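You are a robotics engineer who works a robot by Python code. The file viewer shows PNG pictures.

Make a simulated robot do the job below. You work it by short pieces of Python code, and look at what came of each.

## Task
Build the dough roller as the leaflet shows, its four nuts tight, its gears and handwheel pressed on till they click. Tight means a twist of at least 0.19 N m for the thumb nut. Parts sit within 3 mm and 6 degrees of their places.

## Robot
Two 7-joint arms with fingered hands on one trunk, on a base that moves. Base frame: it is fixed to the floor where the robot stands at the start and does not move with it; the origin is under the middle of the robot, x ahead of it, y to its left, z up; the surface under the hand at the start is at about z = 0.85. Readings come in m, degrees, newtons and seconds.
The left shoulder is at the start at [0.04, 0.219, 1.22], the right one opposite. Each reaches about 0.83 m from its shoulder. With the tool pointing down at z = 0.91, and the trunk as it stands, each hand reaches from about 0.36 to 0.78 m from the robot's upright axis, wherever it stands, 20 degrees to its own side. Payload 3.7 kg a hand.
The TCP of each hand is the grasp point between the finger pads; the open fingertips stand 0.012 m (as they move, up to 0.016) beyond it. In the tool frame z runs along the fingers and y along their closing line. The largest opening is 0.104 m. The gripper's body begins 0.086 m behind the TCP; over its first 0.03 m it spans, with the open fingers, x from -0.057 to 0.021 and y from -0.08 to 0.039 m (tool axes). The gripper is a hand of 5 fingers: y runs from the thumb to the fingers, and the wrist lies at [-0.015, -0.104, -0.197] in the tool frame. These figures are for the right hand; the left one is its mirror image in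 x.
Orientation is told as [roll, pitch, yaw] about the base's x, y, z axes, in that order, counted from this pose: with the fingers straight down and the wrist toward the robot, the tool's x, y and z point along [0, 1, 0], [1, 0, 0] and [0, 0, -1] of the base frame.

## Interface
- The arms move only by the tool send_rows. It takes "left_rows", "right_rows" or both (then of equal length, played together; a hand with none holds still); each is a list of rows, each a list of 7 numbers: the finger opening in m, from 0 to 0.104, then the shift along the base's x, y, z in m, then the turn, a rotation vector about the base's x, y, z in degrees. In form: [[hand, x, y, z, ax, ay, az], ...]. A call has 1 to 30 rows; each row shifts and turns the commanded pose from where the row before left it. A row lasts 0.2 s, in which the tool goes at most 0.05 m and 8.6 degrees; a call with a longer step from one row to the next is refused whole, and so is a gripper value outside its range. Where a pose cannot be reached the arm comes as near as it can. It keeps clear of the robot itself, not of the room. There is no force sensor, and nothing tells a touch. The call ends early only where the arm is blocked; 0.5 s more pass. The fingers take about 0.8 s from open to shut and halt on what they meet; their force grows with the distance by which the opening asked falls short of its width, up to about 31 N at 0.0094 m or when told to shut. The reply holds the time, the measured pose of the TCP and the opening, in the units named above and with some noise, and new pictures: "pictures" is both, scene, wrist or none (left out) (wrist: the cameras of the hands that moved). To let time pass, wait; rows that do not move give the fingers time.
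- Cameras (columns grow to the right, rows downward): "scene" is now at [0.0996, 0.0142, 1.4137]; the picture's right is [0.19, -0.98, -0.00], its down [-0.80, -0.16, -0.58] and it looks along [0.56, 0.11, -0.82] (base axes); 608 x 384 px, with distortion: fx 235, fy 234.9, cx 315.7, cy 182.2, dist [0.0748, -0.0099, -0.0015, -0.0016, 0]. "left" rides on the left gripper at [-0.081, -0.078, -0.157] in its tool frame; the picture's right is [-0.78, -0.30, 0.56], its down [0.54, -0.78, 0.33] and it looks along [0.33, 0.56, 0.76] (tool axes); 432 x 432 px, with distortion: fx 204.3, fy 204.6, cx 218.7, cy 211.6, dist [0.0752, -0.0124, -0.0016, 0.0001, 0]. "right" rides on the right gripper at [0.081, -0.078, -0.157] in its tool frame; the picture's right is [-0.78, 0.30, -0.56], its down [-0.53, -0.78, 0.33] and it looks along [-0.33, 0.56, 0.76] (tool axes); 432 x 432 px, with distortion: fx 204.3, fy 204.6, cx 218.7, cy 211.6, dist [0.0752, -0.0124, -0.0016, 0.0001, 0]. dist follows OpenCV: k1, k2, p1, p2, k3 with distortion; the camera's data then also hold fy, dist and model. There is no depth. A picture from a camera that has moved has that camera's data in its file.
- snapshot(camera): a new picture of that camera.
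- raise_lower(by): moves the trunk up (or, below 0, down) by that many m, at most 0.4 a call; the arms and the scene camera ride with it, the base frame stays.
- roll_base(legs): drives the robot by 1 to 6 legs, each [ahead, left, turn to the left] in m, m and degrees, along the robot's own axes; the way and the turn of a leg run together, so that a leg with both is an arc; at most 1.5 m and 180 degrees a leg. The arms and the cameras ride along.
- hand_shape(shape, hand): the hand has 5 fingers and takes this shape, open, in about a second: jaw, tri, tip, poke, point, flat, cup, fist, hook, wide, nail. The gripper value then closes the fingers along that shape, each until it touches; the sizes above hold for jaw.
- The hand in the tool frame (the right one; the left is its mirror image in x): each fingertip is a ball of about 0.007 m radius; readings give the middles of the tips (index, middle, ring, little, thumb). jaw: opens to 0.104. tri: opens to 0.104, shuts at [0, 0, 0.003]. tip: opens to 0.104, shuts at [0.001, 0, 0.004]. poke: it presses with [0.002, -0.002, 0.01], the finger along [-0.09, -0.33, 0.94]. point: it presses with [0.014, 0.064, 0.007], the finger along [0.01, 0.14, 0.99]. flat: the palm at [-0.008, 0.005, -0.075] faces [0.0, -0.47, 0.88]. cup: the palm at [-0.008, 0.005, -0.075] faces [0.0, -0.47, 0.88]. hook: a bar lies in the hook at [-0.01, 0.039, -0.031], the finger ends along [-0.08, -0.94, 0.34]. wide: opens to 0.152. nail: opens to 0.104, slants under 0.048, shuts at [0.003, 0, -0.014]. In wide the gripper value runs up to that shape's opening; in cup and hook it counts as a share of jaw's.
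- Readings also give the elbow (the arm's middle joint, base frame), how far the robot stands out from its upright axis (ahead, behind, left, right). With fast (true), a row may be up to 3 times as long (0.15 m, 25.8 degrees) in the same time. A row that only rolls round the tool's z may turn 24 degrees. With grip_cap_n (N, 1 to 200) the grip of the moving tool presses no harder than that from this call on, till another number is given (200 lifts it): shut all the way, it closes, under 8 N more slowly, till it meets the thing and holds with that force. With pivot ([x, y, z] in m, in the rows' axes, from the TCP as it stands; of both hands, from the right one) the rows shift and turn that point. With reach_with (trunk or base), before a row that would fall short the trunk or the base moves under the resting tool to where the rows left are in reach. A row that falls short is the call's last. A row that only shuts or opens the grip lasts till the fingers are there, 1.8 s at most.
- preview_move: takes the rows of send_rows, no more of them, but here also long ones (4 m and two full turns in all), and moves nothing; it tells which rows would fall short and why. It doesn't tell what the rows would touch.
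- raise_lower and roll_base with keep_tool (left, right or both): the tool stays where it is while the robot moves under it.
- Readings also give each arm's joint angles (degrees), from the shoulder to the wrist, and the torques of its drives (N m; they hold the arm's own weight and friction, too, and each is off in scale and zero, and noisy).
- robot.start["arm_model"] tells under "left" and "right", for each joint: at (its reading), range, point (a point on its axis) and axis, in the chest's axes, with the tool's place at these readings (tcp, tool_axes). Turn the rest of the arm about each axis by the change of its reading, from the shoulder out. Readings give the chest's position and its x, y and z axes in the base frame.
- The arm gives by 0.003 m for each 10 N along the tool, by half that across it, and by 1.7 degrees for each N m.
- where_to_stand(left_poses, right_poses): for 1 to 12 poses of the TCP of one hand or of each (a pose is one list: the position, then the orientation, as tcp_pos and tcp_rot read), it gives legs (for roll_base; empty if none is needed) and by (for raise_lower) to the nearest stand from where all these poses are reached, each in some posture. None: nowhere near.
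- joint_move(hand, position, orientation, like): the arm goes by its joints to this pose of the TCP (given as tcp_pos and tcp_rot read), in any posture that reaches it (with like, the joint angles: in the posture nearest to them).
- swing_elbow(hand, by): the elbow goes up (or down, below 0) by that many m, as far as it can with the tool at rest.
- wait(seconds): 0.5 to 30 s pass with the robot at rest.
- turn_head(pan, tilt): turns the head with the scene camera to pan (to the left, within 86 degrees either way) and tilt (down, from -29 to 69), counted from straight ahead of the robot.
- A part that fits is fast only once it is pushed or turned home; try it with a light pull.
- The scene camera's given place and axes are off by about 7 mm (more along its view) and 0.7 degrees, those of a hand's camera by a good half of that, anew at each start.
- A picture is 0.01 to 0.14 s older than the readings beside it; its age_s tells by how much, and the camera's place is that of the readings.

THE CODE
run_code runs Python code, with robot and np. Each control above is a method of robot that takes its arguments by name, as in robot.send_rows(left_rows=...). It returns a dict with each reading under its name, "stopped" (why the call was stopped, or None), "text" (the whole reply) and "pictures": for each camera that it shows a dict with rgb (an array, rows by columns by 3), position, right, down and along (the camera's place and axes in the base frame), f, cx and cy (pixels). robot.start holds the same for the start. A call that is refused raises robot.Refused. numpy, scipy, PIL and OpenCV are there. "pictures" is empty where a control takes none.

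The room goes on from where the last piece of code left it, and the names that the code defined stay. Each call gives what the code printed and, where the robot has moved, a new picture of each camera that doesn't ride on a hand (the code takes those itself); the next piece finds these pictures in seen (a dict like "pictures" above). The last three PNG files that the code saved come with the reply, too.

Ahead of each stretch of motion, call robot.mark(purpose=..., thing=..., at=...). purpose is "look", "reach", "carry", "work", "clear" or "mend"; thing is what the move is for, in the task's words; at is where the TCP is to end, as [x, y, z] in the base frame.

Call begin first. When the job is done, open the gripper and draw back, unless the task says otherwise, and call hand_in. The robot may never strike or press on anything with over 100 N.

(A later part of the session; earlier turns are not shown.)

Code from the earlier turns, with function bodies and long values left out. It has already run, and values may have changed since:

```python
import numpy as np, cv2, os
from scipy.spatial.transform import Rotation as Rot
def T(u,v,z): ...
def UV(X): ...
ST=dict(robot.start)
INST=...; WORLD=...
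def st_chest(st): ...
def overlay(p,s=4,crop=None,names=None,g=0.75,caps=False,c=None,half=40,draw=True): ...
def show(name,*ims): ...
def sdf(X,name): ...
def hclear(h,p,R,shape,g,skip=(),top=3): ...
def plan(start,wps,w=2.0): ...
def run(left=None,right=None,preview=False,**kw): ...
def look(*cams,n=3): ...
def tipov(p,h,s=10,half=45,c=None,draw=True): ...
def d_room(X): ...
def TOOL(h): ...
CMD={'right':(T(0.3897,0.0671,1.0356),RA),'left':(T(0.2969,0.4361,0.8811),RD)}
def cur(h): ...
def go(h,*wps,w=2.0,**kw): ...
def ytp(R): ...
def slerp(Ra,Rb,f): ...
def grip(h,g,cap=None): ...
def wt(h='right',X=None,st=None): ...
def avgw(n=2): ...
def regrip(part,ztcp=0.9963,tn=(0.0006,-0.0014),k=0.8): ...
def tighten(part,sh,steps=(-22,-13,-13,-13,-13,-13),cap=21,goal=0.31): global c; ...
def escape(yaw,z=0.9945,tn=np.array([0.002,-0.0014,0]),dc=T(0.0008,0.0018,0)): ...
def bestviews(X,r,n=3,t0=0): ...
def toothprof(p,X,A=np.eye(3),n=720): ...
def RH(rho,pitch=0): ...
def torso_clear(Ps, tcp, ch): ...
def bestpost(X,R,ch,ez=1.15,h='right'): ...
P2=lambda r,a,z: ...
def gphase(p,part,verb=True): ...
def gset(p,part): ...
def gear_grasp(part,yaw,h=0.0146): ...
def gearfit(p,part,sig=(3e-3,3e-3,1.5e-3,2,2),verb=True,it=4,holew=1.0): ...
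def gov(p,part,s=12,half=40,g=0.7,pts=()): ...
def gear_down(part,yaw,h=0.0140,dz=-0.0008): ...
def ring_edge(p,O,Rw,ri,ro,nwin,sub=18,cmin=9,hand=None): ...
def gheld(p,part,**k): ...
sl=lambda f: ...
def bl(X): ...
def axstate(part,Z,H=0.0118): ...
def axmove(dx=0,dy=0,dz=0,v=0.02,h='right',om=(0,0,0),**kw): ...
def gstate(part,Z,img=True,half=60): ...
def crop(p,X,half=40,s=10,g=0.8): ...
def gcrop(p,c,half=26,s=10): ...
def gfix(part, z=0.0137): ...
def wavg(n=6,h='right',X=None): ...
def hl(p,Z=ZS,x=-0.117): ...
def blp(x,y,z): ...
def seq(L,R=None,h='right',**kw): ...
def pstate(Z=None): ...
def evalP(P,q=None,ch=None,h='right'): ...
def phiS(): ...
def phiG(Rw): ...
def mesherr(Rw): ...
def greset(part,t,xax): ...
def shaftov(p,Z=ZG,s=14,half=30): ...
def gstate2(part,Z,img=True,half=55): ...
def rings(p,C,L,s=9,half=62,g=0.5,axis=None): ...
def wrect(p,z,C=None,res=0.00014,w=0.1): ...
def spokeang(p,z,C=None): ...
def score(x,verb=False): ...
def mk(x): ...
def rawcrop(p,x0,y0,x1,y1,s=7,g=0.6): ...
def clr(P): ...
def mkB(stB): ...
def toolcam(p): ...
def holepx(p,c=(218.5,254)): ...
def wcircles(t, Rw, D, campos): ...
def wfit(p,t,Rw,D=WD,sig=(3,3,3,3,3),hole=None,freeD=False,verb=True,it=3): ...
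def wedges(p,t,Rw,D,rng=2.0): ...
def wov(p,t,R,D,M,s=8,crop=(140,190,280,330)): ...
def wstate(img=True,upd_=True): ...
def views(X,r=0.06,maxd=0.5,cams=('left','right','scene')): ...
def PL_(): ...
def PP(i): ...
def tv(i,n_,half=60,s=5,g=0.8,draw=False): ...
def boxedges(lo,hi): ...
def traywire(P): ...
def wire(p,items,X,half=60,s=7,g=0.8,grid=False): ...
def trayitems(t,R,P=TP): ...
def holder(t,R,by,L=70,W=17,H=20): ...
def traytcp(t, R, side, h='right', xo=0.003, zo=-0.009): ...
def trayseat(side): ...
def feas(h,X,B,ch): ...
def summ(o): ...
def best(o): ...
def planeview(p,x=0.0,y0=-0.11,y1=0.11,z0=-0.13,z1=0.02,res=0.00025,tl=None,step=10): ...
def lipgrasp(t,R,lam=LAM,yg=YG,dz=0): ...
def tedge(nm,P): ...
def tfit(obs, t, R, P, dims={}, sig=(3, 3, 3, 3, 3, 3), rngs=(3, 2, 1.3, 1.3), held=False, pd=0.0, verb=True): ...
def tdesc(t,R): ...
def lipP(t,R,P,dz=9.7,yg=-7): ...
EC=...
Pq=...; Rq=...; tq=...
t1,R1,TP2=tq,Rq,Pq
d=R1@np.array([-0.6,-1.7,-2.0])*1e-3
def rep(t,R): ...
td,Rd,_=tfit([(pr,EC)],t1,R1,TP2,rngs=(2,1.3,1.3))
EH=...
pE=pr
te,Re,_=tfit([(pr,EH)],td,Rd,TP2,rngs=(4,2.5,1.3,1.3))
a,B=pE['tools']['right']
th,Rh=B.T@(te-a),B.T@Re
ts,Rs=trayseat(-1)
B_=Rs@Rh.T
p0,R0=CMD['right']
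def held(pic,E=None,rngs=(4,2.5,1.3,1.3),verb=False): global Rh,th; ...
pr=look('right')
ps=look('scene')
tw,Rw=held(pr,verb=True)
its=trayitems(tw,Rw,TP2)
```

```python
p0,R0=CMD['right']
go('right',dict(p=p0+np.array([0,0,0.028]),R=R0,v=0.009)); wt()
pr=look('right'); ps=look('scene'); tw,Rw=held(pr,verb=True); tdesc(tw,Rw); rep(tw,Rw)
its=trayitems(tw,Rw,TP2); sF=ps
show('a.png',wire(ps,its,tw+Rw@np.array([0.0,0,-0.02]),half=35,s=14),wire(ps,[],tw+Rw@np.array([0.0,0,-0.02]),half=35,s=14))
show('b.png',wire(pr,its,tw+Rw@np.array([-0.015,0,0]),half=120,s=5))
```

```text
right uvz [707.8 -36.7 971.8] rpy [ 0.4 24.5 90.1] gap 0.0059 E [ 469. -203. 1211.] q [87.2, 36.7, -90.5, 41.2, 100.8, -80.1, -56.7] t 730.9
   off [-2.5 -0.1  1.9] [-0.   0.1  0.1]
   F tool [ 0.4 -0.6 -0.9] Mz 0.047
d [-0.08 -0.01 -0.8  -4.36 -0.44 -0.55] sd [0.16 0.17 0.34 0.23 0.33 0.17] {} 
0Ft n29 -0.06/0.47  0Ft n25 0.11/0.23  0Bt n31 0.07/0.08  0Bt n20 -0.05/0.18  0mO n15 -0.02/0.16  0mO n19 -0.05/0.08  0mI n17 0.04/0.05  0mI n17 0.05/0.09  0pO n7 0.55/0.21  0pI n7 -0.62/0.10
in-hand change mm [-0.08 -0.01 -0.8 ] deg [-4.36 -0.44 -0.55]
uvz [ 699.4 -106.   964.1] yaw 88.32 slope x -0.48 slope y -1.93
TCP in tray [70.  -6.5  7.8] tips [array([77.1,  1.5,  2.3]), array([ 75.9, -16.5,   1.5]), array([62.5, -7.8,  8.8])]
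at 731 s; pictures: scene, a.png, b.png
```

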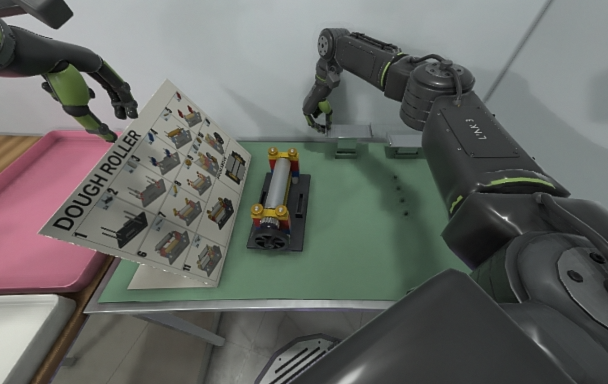

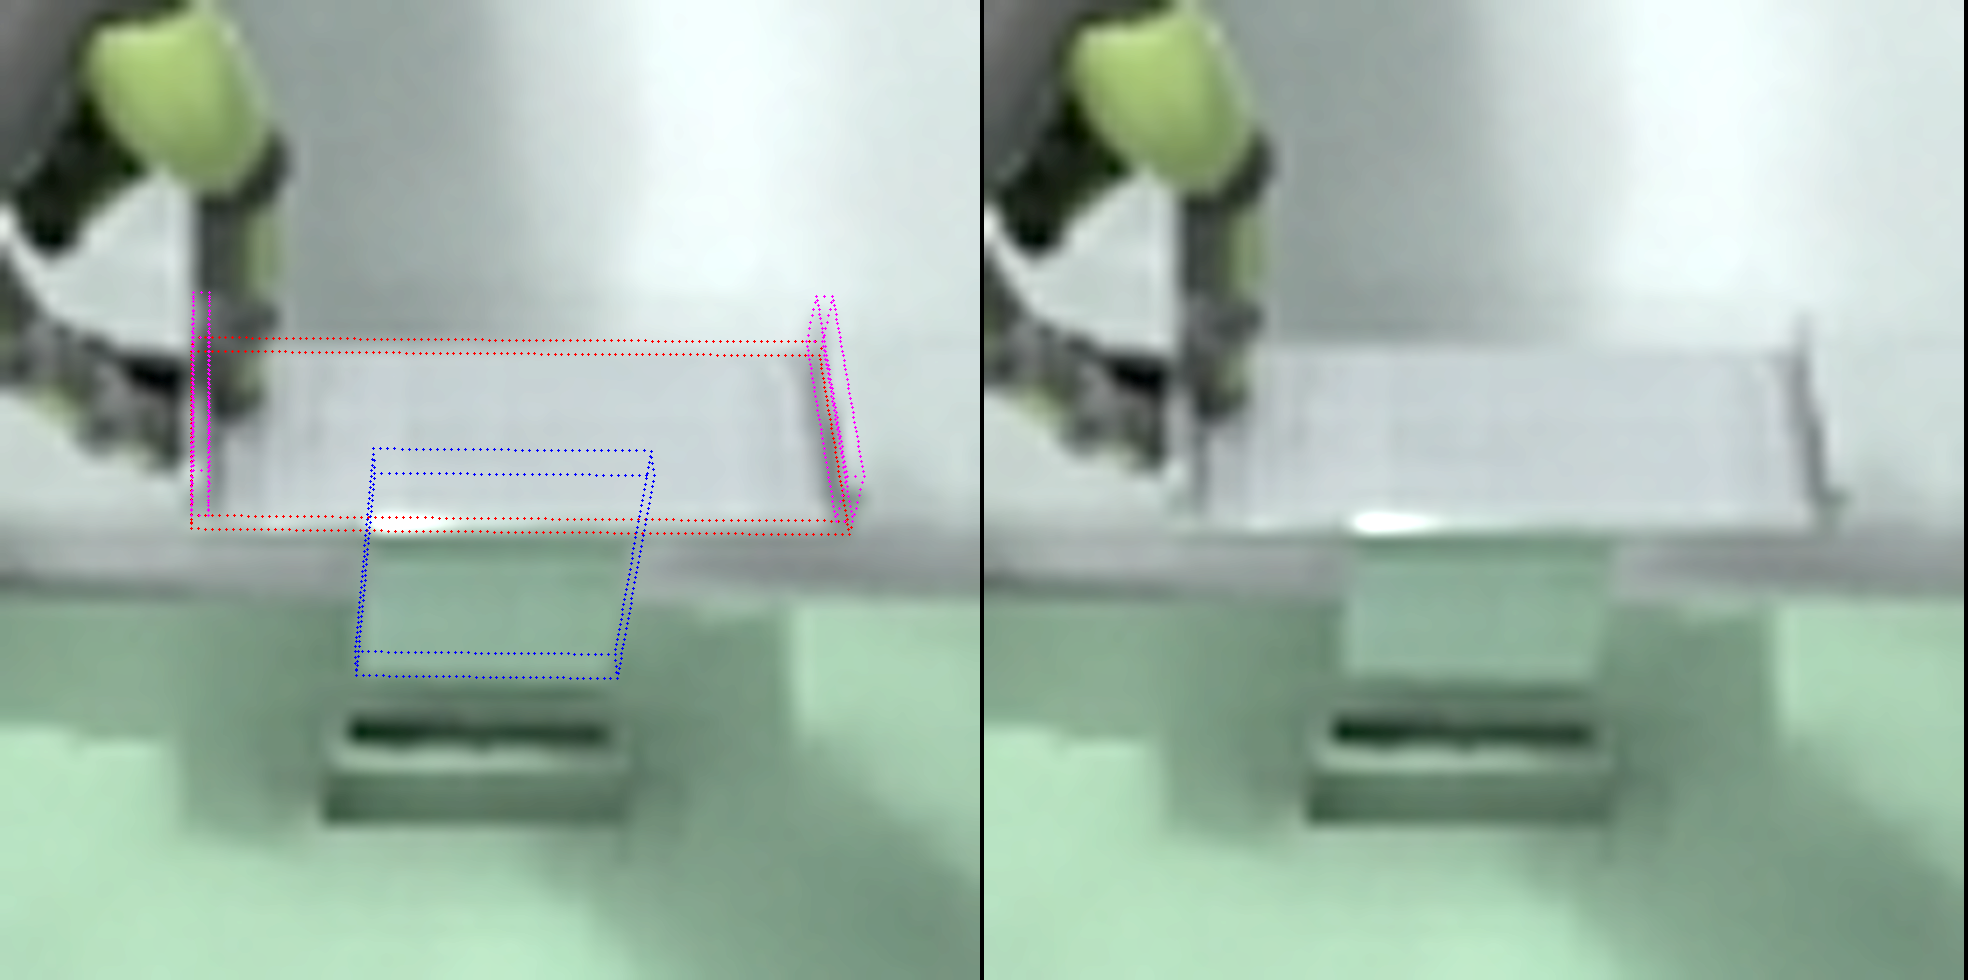

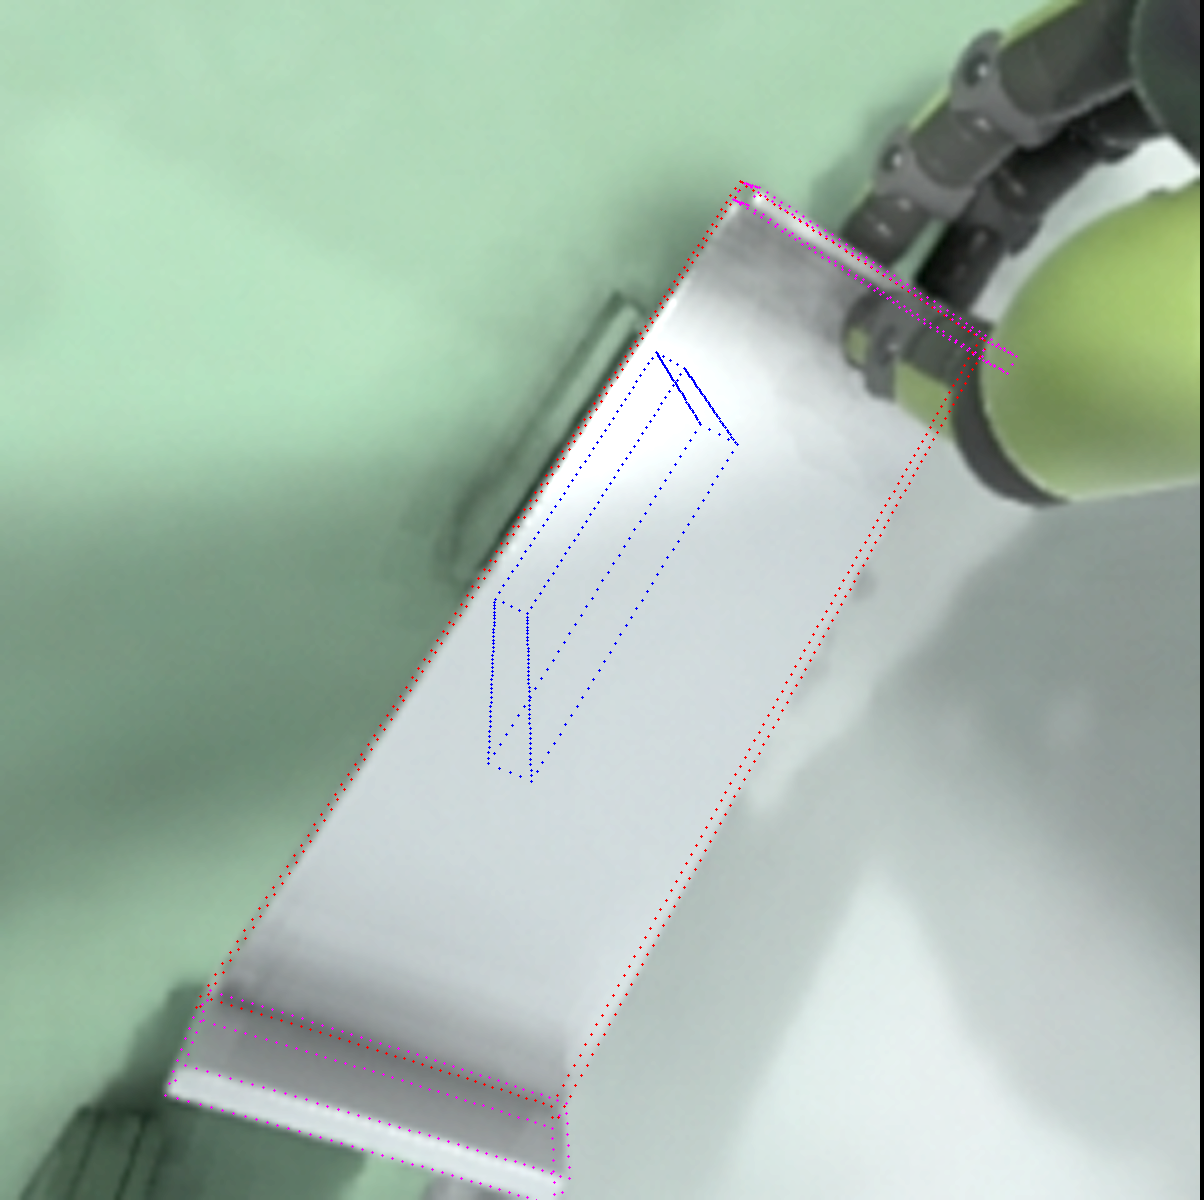

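```python
import time
print(ST['right_fingertips'],ST['right_finger_gap'])
EH2=[('Ft',0.05,0.3),('Ft',0.3,0.55),('Bt',0.06,0.4),('Bt',0.4,0.72),('mO',0.1,0.5),('mO',0.5,0.95),('mI',0.05,0.5),('mI',0.5,0.92),('pO',0.72,0.95),('pI',0.72,0.95)]
pF=pr
for i in range(2):
    pr=look('right'); print(pr['st']['t'],pr['st']['right_fingertips'],pr['st']['right_finger_gap']); tw,Rw=held(pr,rngs=(2.5,1.3,1.3)); tdesc(tw,Rw)
    time.sleep(0.8)
show('a.png',rawcrop(pE,170,200,260,290,s=10,g=0.8),rawcrop(pr,170,200,260,290,s=10,g=0.8))
```

```text
[[0.0076, 0.009, 0.0023], [-0.0104, 0.0075, 0.0031], [-0.0245, -0.0043, -0.0649], [-0.0368, -0.006, -0.0707], [-0.001, -0.0073, 0.0021]] 0.0059
730.9 [[0.0076, 0.009, 0.0023], [-0.0104, 0.0075, 0.0031], [-0.0245, -0.0043, -0.0649], [-0.0368, -0.006, -0.0707], [-0.001, -0.0073, 0.0021]] 0.0059
in-hand change mm [-0.01 -0.02 -0.06] deg [ 0.02  0.05 -0.02]
uvz [ 699.4 -106.   964. ] yaw 88.30 slope x -0.52 slope y -1.91
730.9 [[0.0076, 0.009, 0.0023], [-0.0104, 0.0075, 0.0031], [-0.0245, -0.0043, -0.0649], [-0.0368, -0.006, -0.0707], [-0.001, -0.0073, 0.0021]] 0.0059
in-hand change mm [-0.    0.01  0.01] deg [ 0.   -0.02  0.  ]
uvz [ 699.4 -106.   964.1] yaw 88.30 slope x -0.50 slope y -1.91
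at 731 s; pictures: a.png
```

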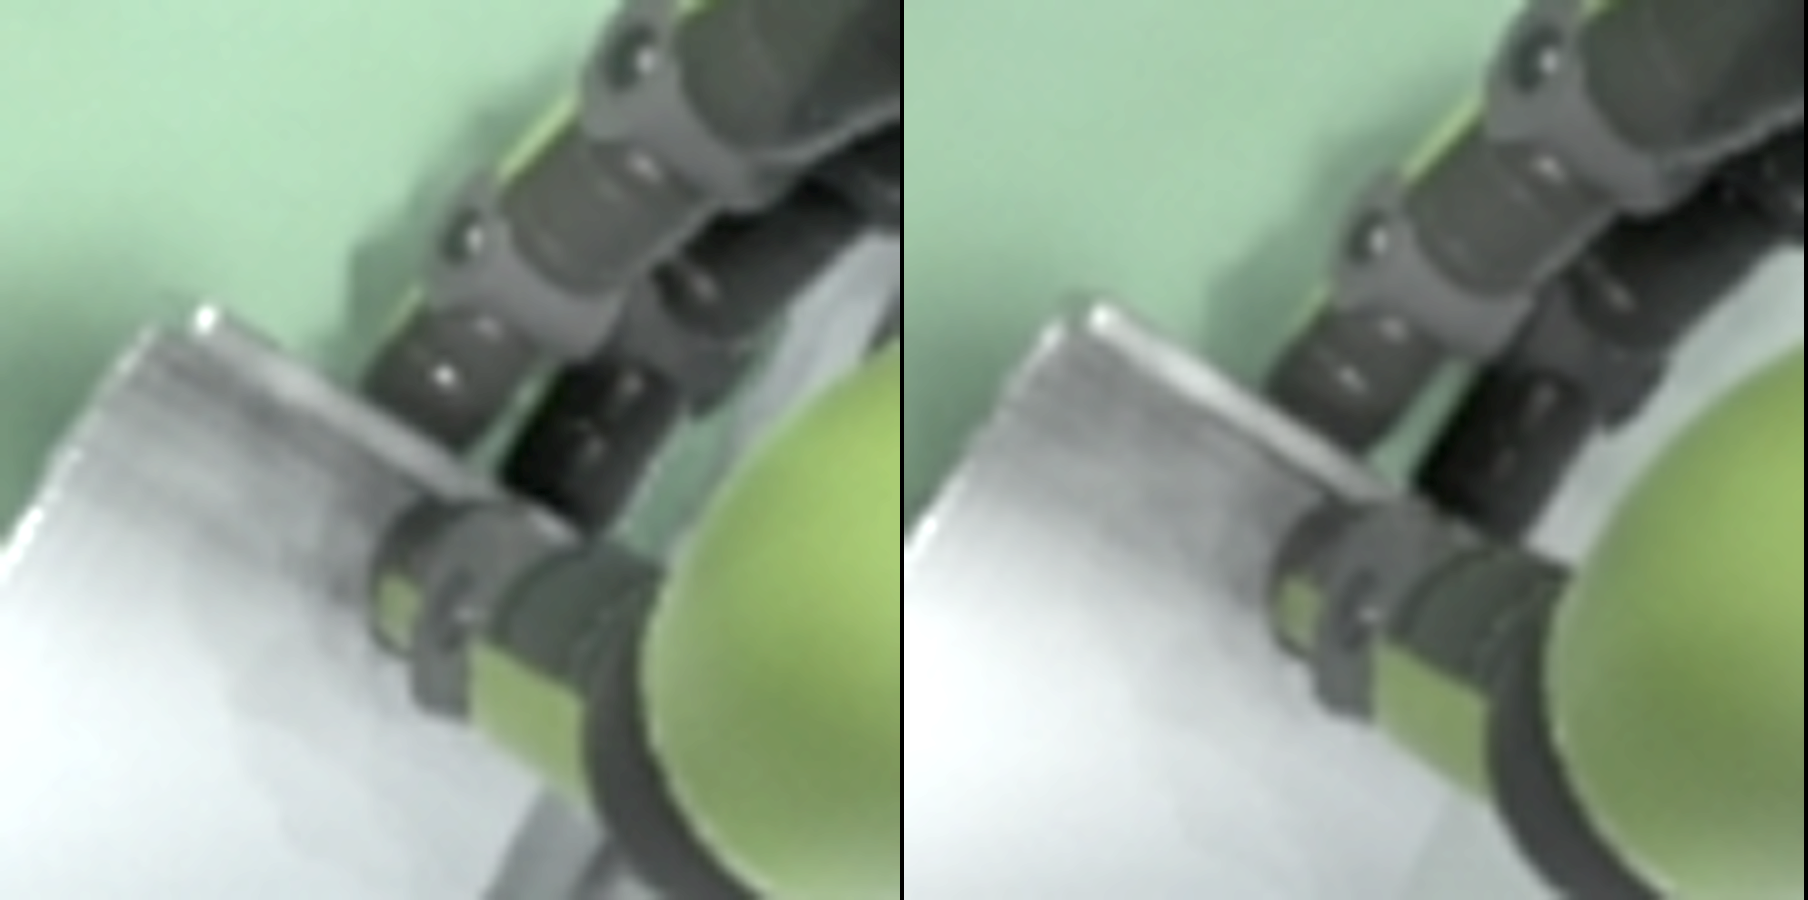

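```python
def traypts(P,step=4):
    o=[]
    for E,_ in traywire(P):
        for a,b in E:
            n=max(2,int(np.linalg.norm(b-a)/step)); o.append(a+(b-a)*np.linspace(0,1,n)[:,None])
    return np.vstack(o)*1e-3
def tclear(t,R,skip=('tray1',),top=2):
    X=t+traypts(TP2)@R.T; d=d_room(X); out=[(round(float(d[:,j].min())*1e3,1),nm) for j,nm in enumerate(['leaflet','wallR','wallB','table'])]
    for k,n in WORLD.items():
        if k in skip or k=='mat' or INST[n].get('hand'): continue
        out.append((round(float(sdf(X,n).min())*1e3,1),k))
    return sorted(out)[:top]
def toolfor(t,R): B=R@Rh.T; return t-B@th,B
def seatpose(side,dx=0,dy=0,dz=0):
    _,R=trayseat(side); return blp(dx,side*(52+TP2['by'])+dy,77.8+dz),R
q0=np.array(ST['right_joint angles']); CH=st_chest(ST)
a2,B2=toolfor(*seatpose(-1,0,-32,35))
a0,B0=CMD['right']
Bm=slerp(B0,B2,0.5); am=T(0.635,-0.045,0.976)
P=plan(cur('right'),[dict(p=am,R=Bm,v=0.014),dict(p=a2,R=B2,v=0.014)]); print(len(P))
Q,mar,c,e,an=evalP(P); print(Q[-1].round(0),mar.round(0),(c*1e3).round(0),e,an)
for p_,R_,g_ in P[::2]+P[-1:]: print((UV(p_)*1e3).round(0),np.round(ytp(R_),0),g_,hclear('right',p_,R_,'tri',0.005,skip=('tray1',),top=1),tclear(p_+R_@th,R_@Rh))
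for dy,dz in ((-20,35),(-10,35),(0,35),(0,20),(0,0)):
    t_,R_=seatpose(-1,0,dy,dz); a,B=toolfor(t_,R_); print(dy,dz,hclear('right',a,B,'tri',0.005,skip=('tray1',),top=2),tclear(t_,R_,top=3))
run(right=P,preview=True)
```

```text
15
[ 93.  58. -99. 104.  78. -79.  80.] [77. 59. 48. 38. 63. 36. 92.] [346. 138.  20. 291. 170.] 4.119209617591413e-08 5.674112272313985e-06
[707. -37. 970.] [ 88.   0. -24.] 0.0 [(20.9, 'wallB', 'palm3')] [(40.2, 'table'), (57.2, 'wallB')]
[686. -39. 972.] [ 75.   1. -24.] 0.0 [(33.5, 'wallB', 'palm3')] [(41.8, 'table'), (59.4, 'tray2')]
[662. -42. 974.] [ 60.   1. -24.] 0.0 [(51.4, 'wallB', 'palm3')] [(43.6, 'table'), (83.2, 'cap1')]
[637. -44. 976.] [ 46.   1. -24.] 0.0 [(73.7, 'wallB', 'palm3')] [(45.3, 'table'), (68.7, 'cap1')]
[611. -36. 976.] [ 32.   2. -24.] 0.0 [(67.8, 'cap1', 'ix2')] [(46.1, 'table'), (49.9, 'red2')]
[585. -26. 977.] [ 19.   2. -24.] 0.0 [(51.9, 'cap1', 'ix2')] [(35.3, 'red2'), (35.8, 'cap1')]
[559. -17. 977.] [  6.   2. -24.] 0.0 [(42.2, 'cap1', 'ix2')] [(25.6, 'red2'), (26.1, 'cap1')]
[546. -12. 977.] [ -1.   3. -24.] 0.0 [(39.9, 'cap1', 'ix1')] [(22.7, 'base'), (24.5, 'red2')]
[546. -12. 977.] [ -1.   3. -24.] 0.0 [(39.9, 'cap1', 'ix1')] [(22.7, 'base'), (24.5, 'red2')]
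-20 35 [(28.4, 'cap1', 'ix1'), (29.1, 'red2', 'ix2')] [(14.4, 'base'), (15.3, 'red2'), (15.6, 'cap2')]
-10 35 [(18.5, 'cap1', 'ix2'), (19.2, 'red2', 'ix2')] [(12.1, 'red2'), (12.2, 'cap2'), (12.5, 'cap1')]
0 35 [(8.5, 'cap1', 'ix2'), (9.4, 'red2', 'ix2')] [(9.6, 'silver'), (10.4, 'nutA'), (10.4, 'nutB')]
0 20 [(7.9, 'red2', 'ix2'), (8.7, 'cap1', 'ix2')] [(-2.3, 'base'), (9.5, 'silver'), (12.1, 'red2')]
0 0 [(7.9, 'red2', 'ix2'), (11.9, 'cap1', 'ix1')] [(-5.1, 'base'), (11.1, 'gold'), (12.1, 'red2')]
15 rows: every row is in reach
at 731 s; pictures: scene
```

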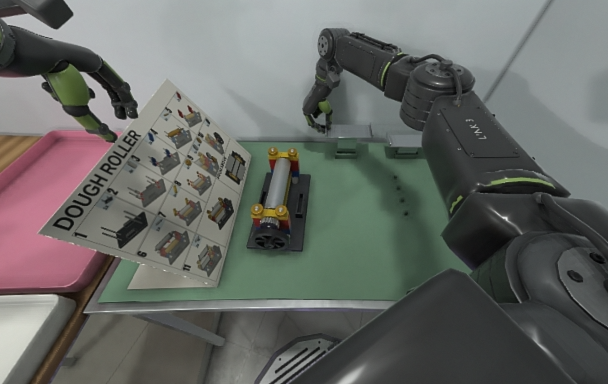

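```python
robot.mark(purpose='carry',thing='first tray',at=[float(x) for x in toolfor(*seatpose(-1))[0]])
run(right=P); wt(); print(ST['right_fingertips'])
pr=look('right'); ps=look('scene')
a,B=TOOL('right'); its=trayitems(a+B@th,B@Rh,TP2)
show('r.png',wire(pr,its,a,half=216,s=3)); show('s.png',wire(ps,its,a+B@th+np.array([0,0,-0.03]),half=60,s=10))
```

```text
right uvz [543.6 -10.7 979.2] rpy [ 2.5 24.1 -1.1] gap 0.006 E [ 440. -316. 1238.] q [94.6, 58.2, -100.0, 105.3, 78.3, -78.9, 81.1] t 734.5
   off [-2.5  1.2  1.8] [-0.1  0.1 -0. ]
   F tool [-0.  -0.8 -0.8] Mz -0.013
[[0.0078, 0.0072, 0.0029], [-0.0104, 0.0075, 0.0031], [-0.0245, -0.0043, -0.0649], [-0.0368, -0.006, -0.0707], [-0.001, -0.0073, 0.0021]]
at 735 s; pictures: scene, r.png, s.png
```

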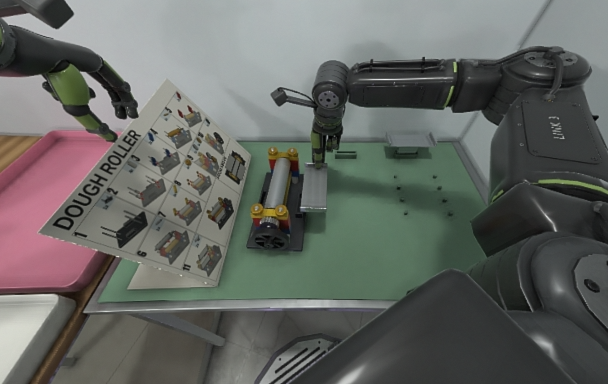

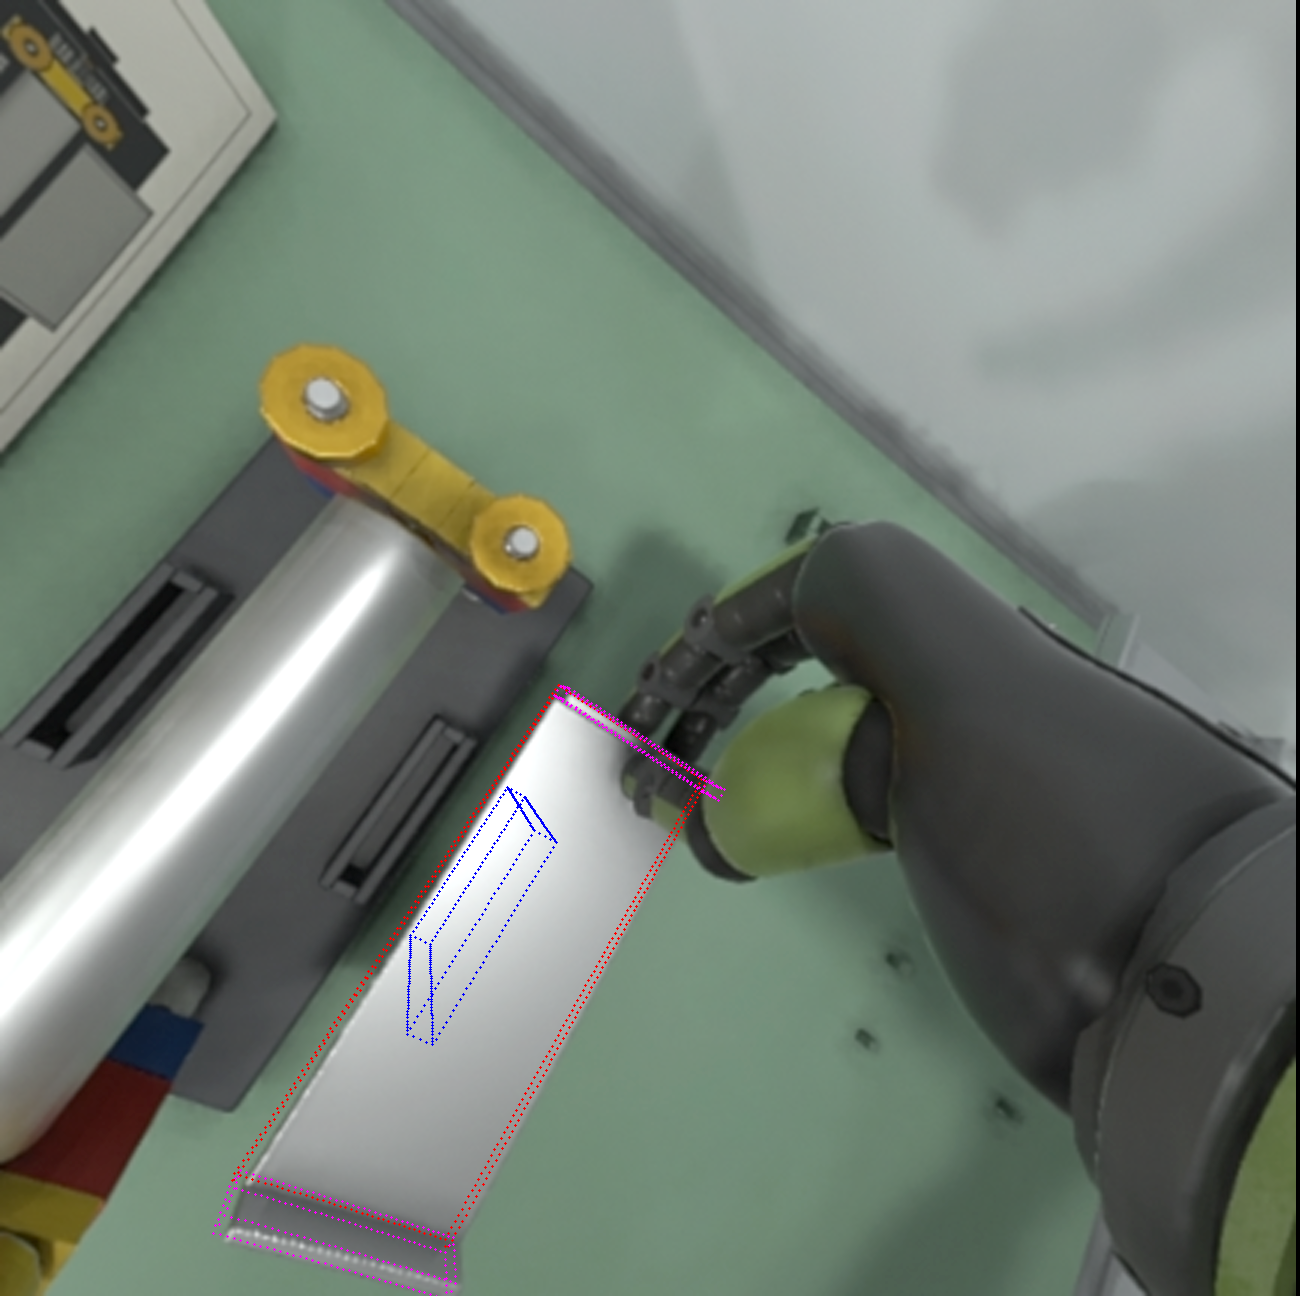

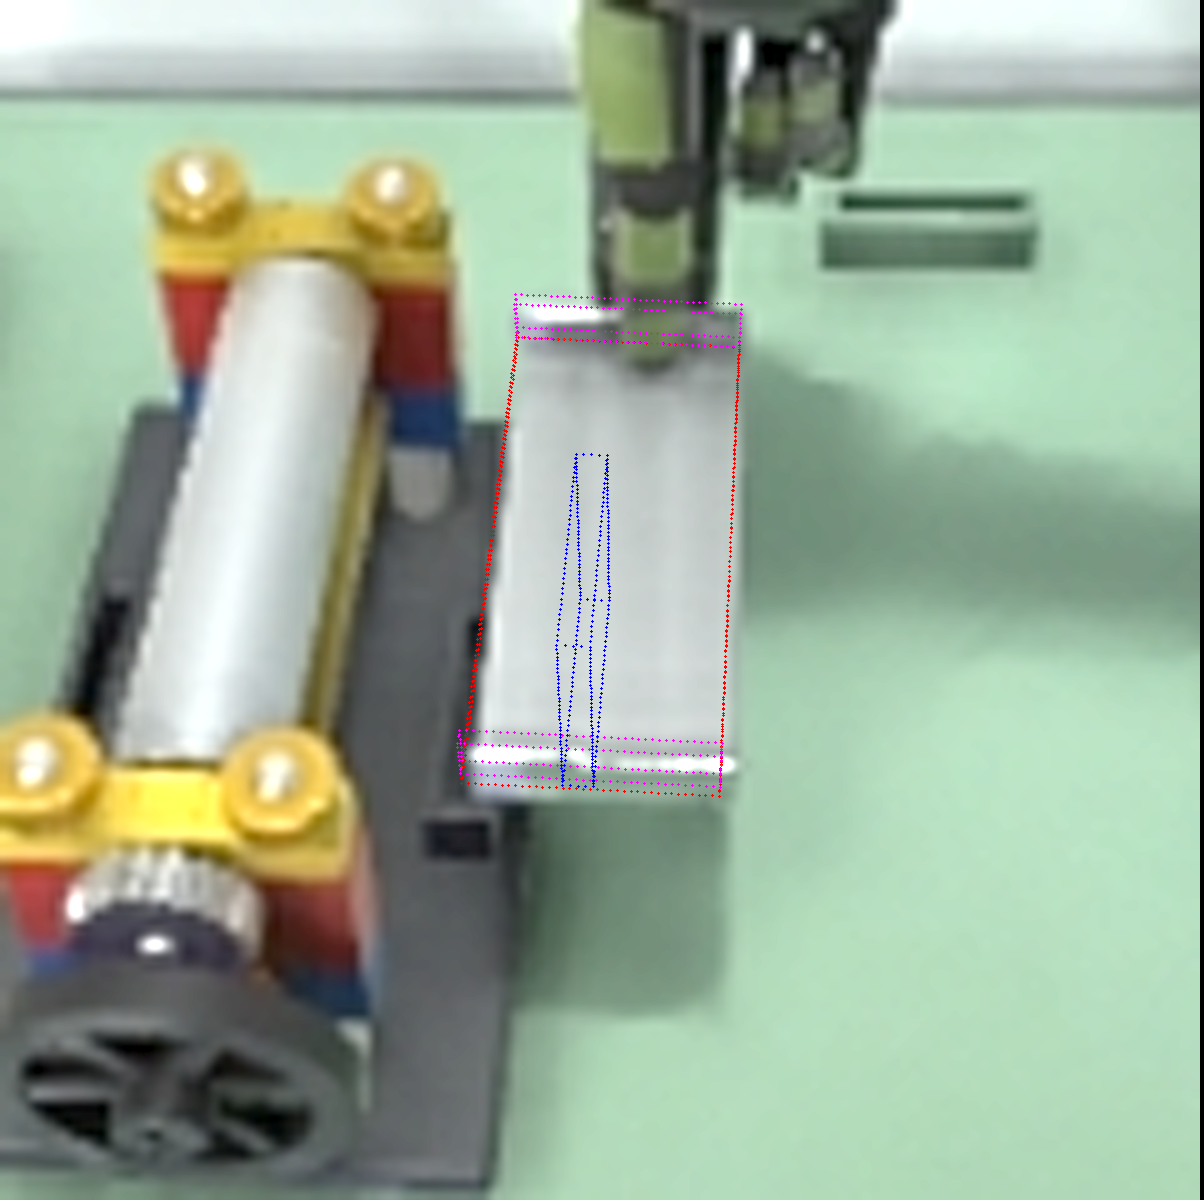

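```python
pG=pr; sG=ps
EG=[('Ft',0.05,0.3),('Ft',0.3,0.6),('Ft',0.6,0.92),('Bt',0.3,0.5),('Bt',0.5,0.75),('mO',0.1,0.5),('mO',0.5,0.95),('mI',0.05,0.5),('mI',0.5,0.92),('pO',0.72,0.95),('pI',0.72,0.95)]
tw,Rw=held(pr,EG,rngs=(5,3,1.5,1.3),verb=True); tdesc(tw,Rw); rep(tw,Rw)
its=trayitems(tw,Rw,TP2)
show('a.png',wire(pr,its,tw+Rw@np.array([-0.015,0,0]),half=115,s=7))
show('b.png',rawcrop(pr,0,175,95,270,s=10,g=0.6),rawcrop(pr,90,220,185,315,s=10,g=0.6))
show('c.png',overlay(pr,6,crop=(0,100,220,432)))
```

```text
d [-0.57 -1.99 -1.1   1.25  0.85  0.6 ] sd [0.15 0.14 0.41 0.3  0.39 0.12] {} 
0Ft n29 -0.10/0.09  0Ft n30 -0.02/0.08  0Ft n27 0.01/0.05  0Bt n18 0.09/0.07  0Bt n20 0.05/0.06  0mO n15 -0.56/0.14  0mO n19 -0.74/0.14  0mI n16 0.86/0.09  0mI n17 0.79/0.13  0pO n7 0.33/0.06  0pI n7 -0.87/0.06
in-hand change mm [-0.57 -1.99 -1.1 ] deg [1.25 0.85 0.6 ]
uvz [473.7  -2.3 970.6] yaw -3.04 slope x -1.17 slope y 1.10
TCP in tray [70.4 -5.  10.1] tips [array([75.8,  3. ,  4.7]), array([ 76.3, -15.2,   4.1]), array([62.9, -6.2, 11. ])]
at 735 s; pictures: a.png, b.png, c.png
```

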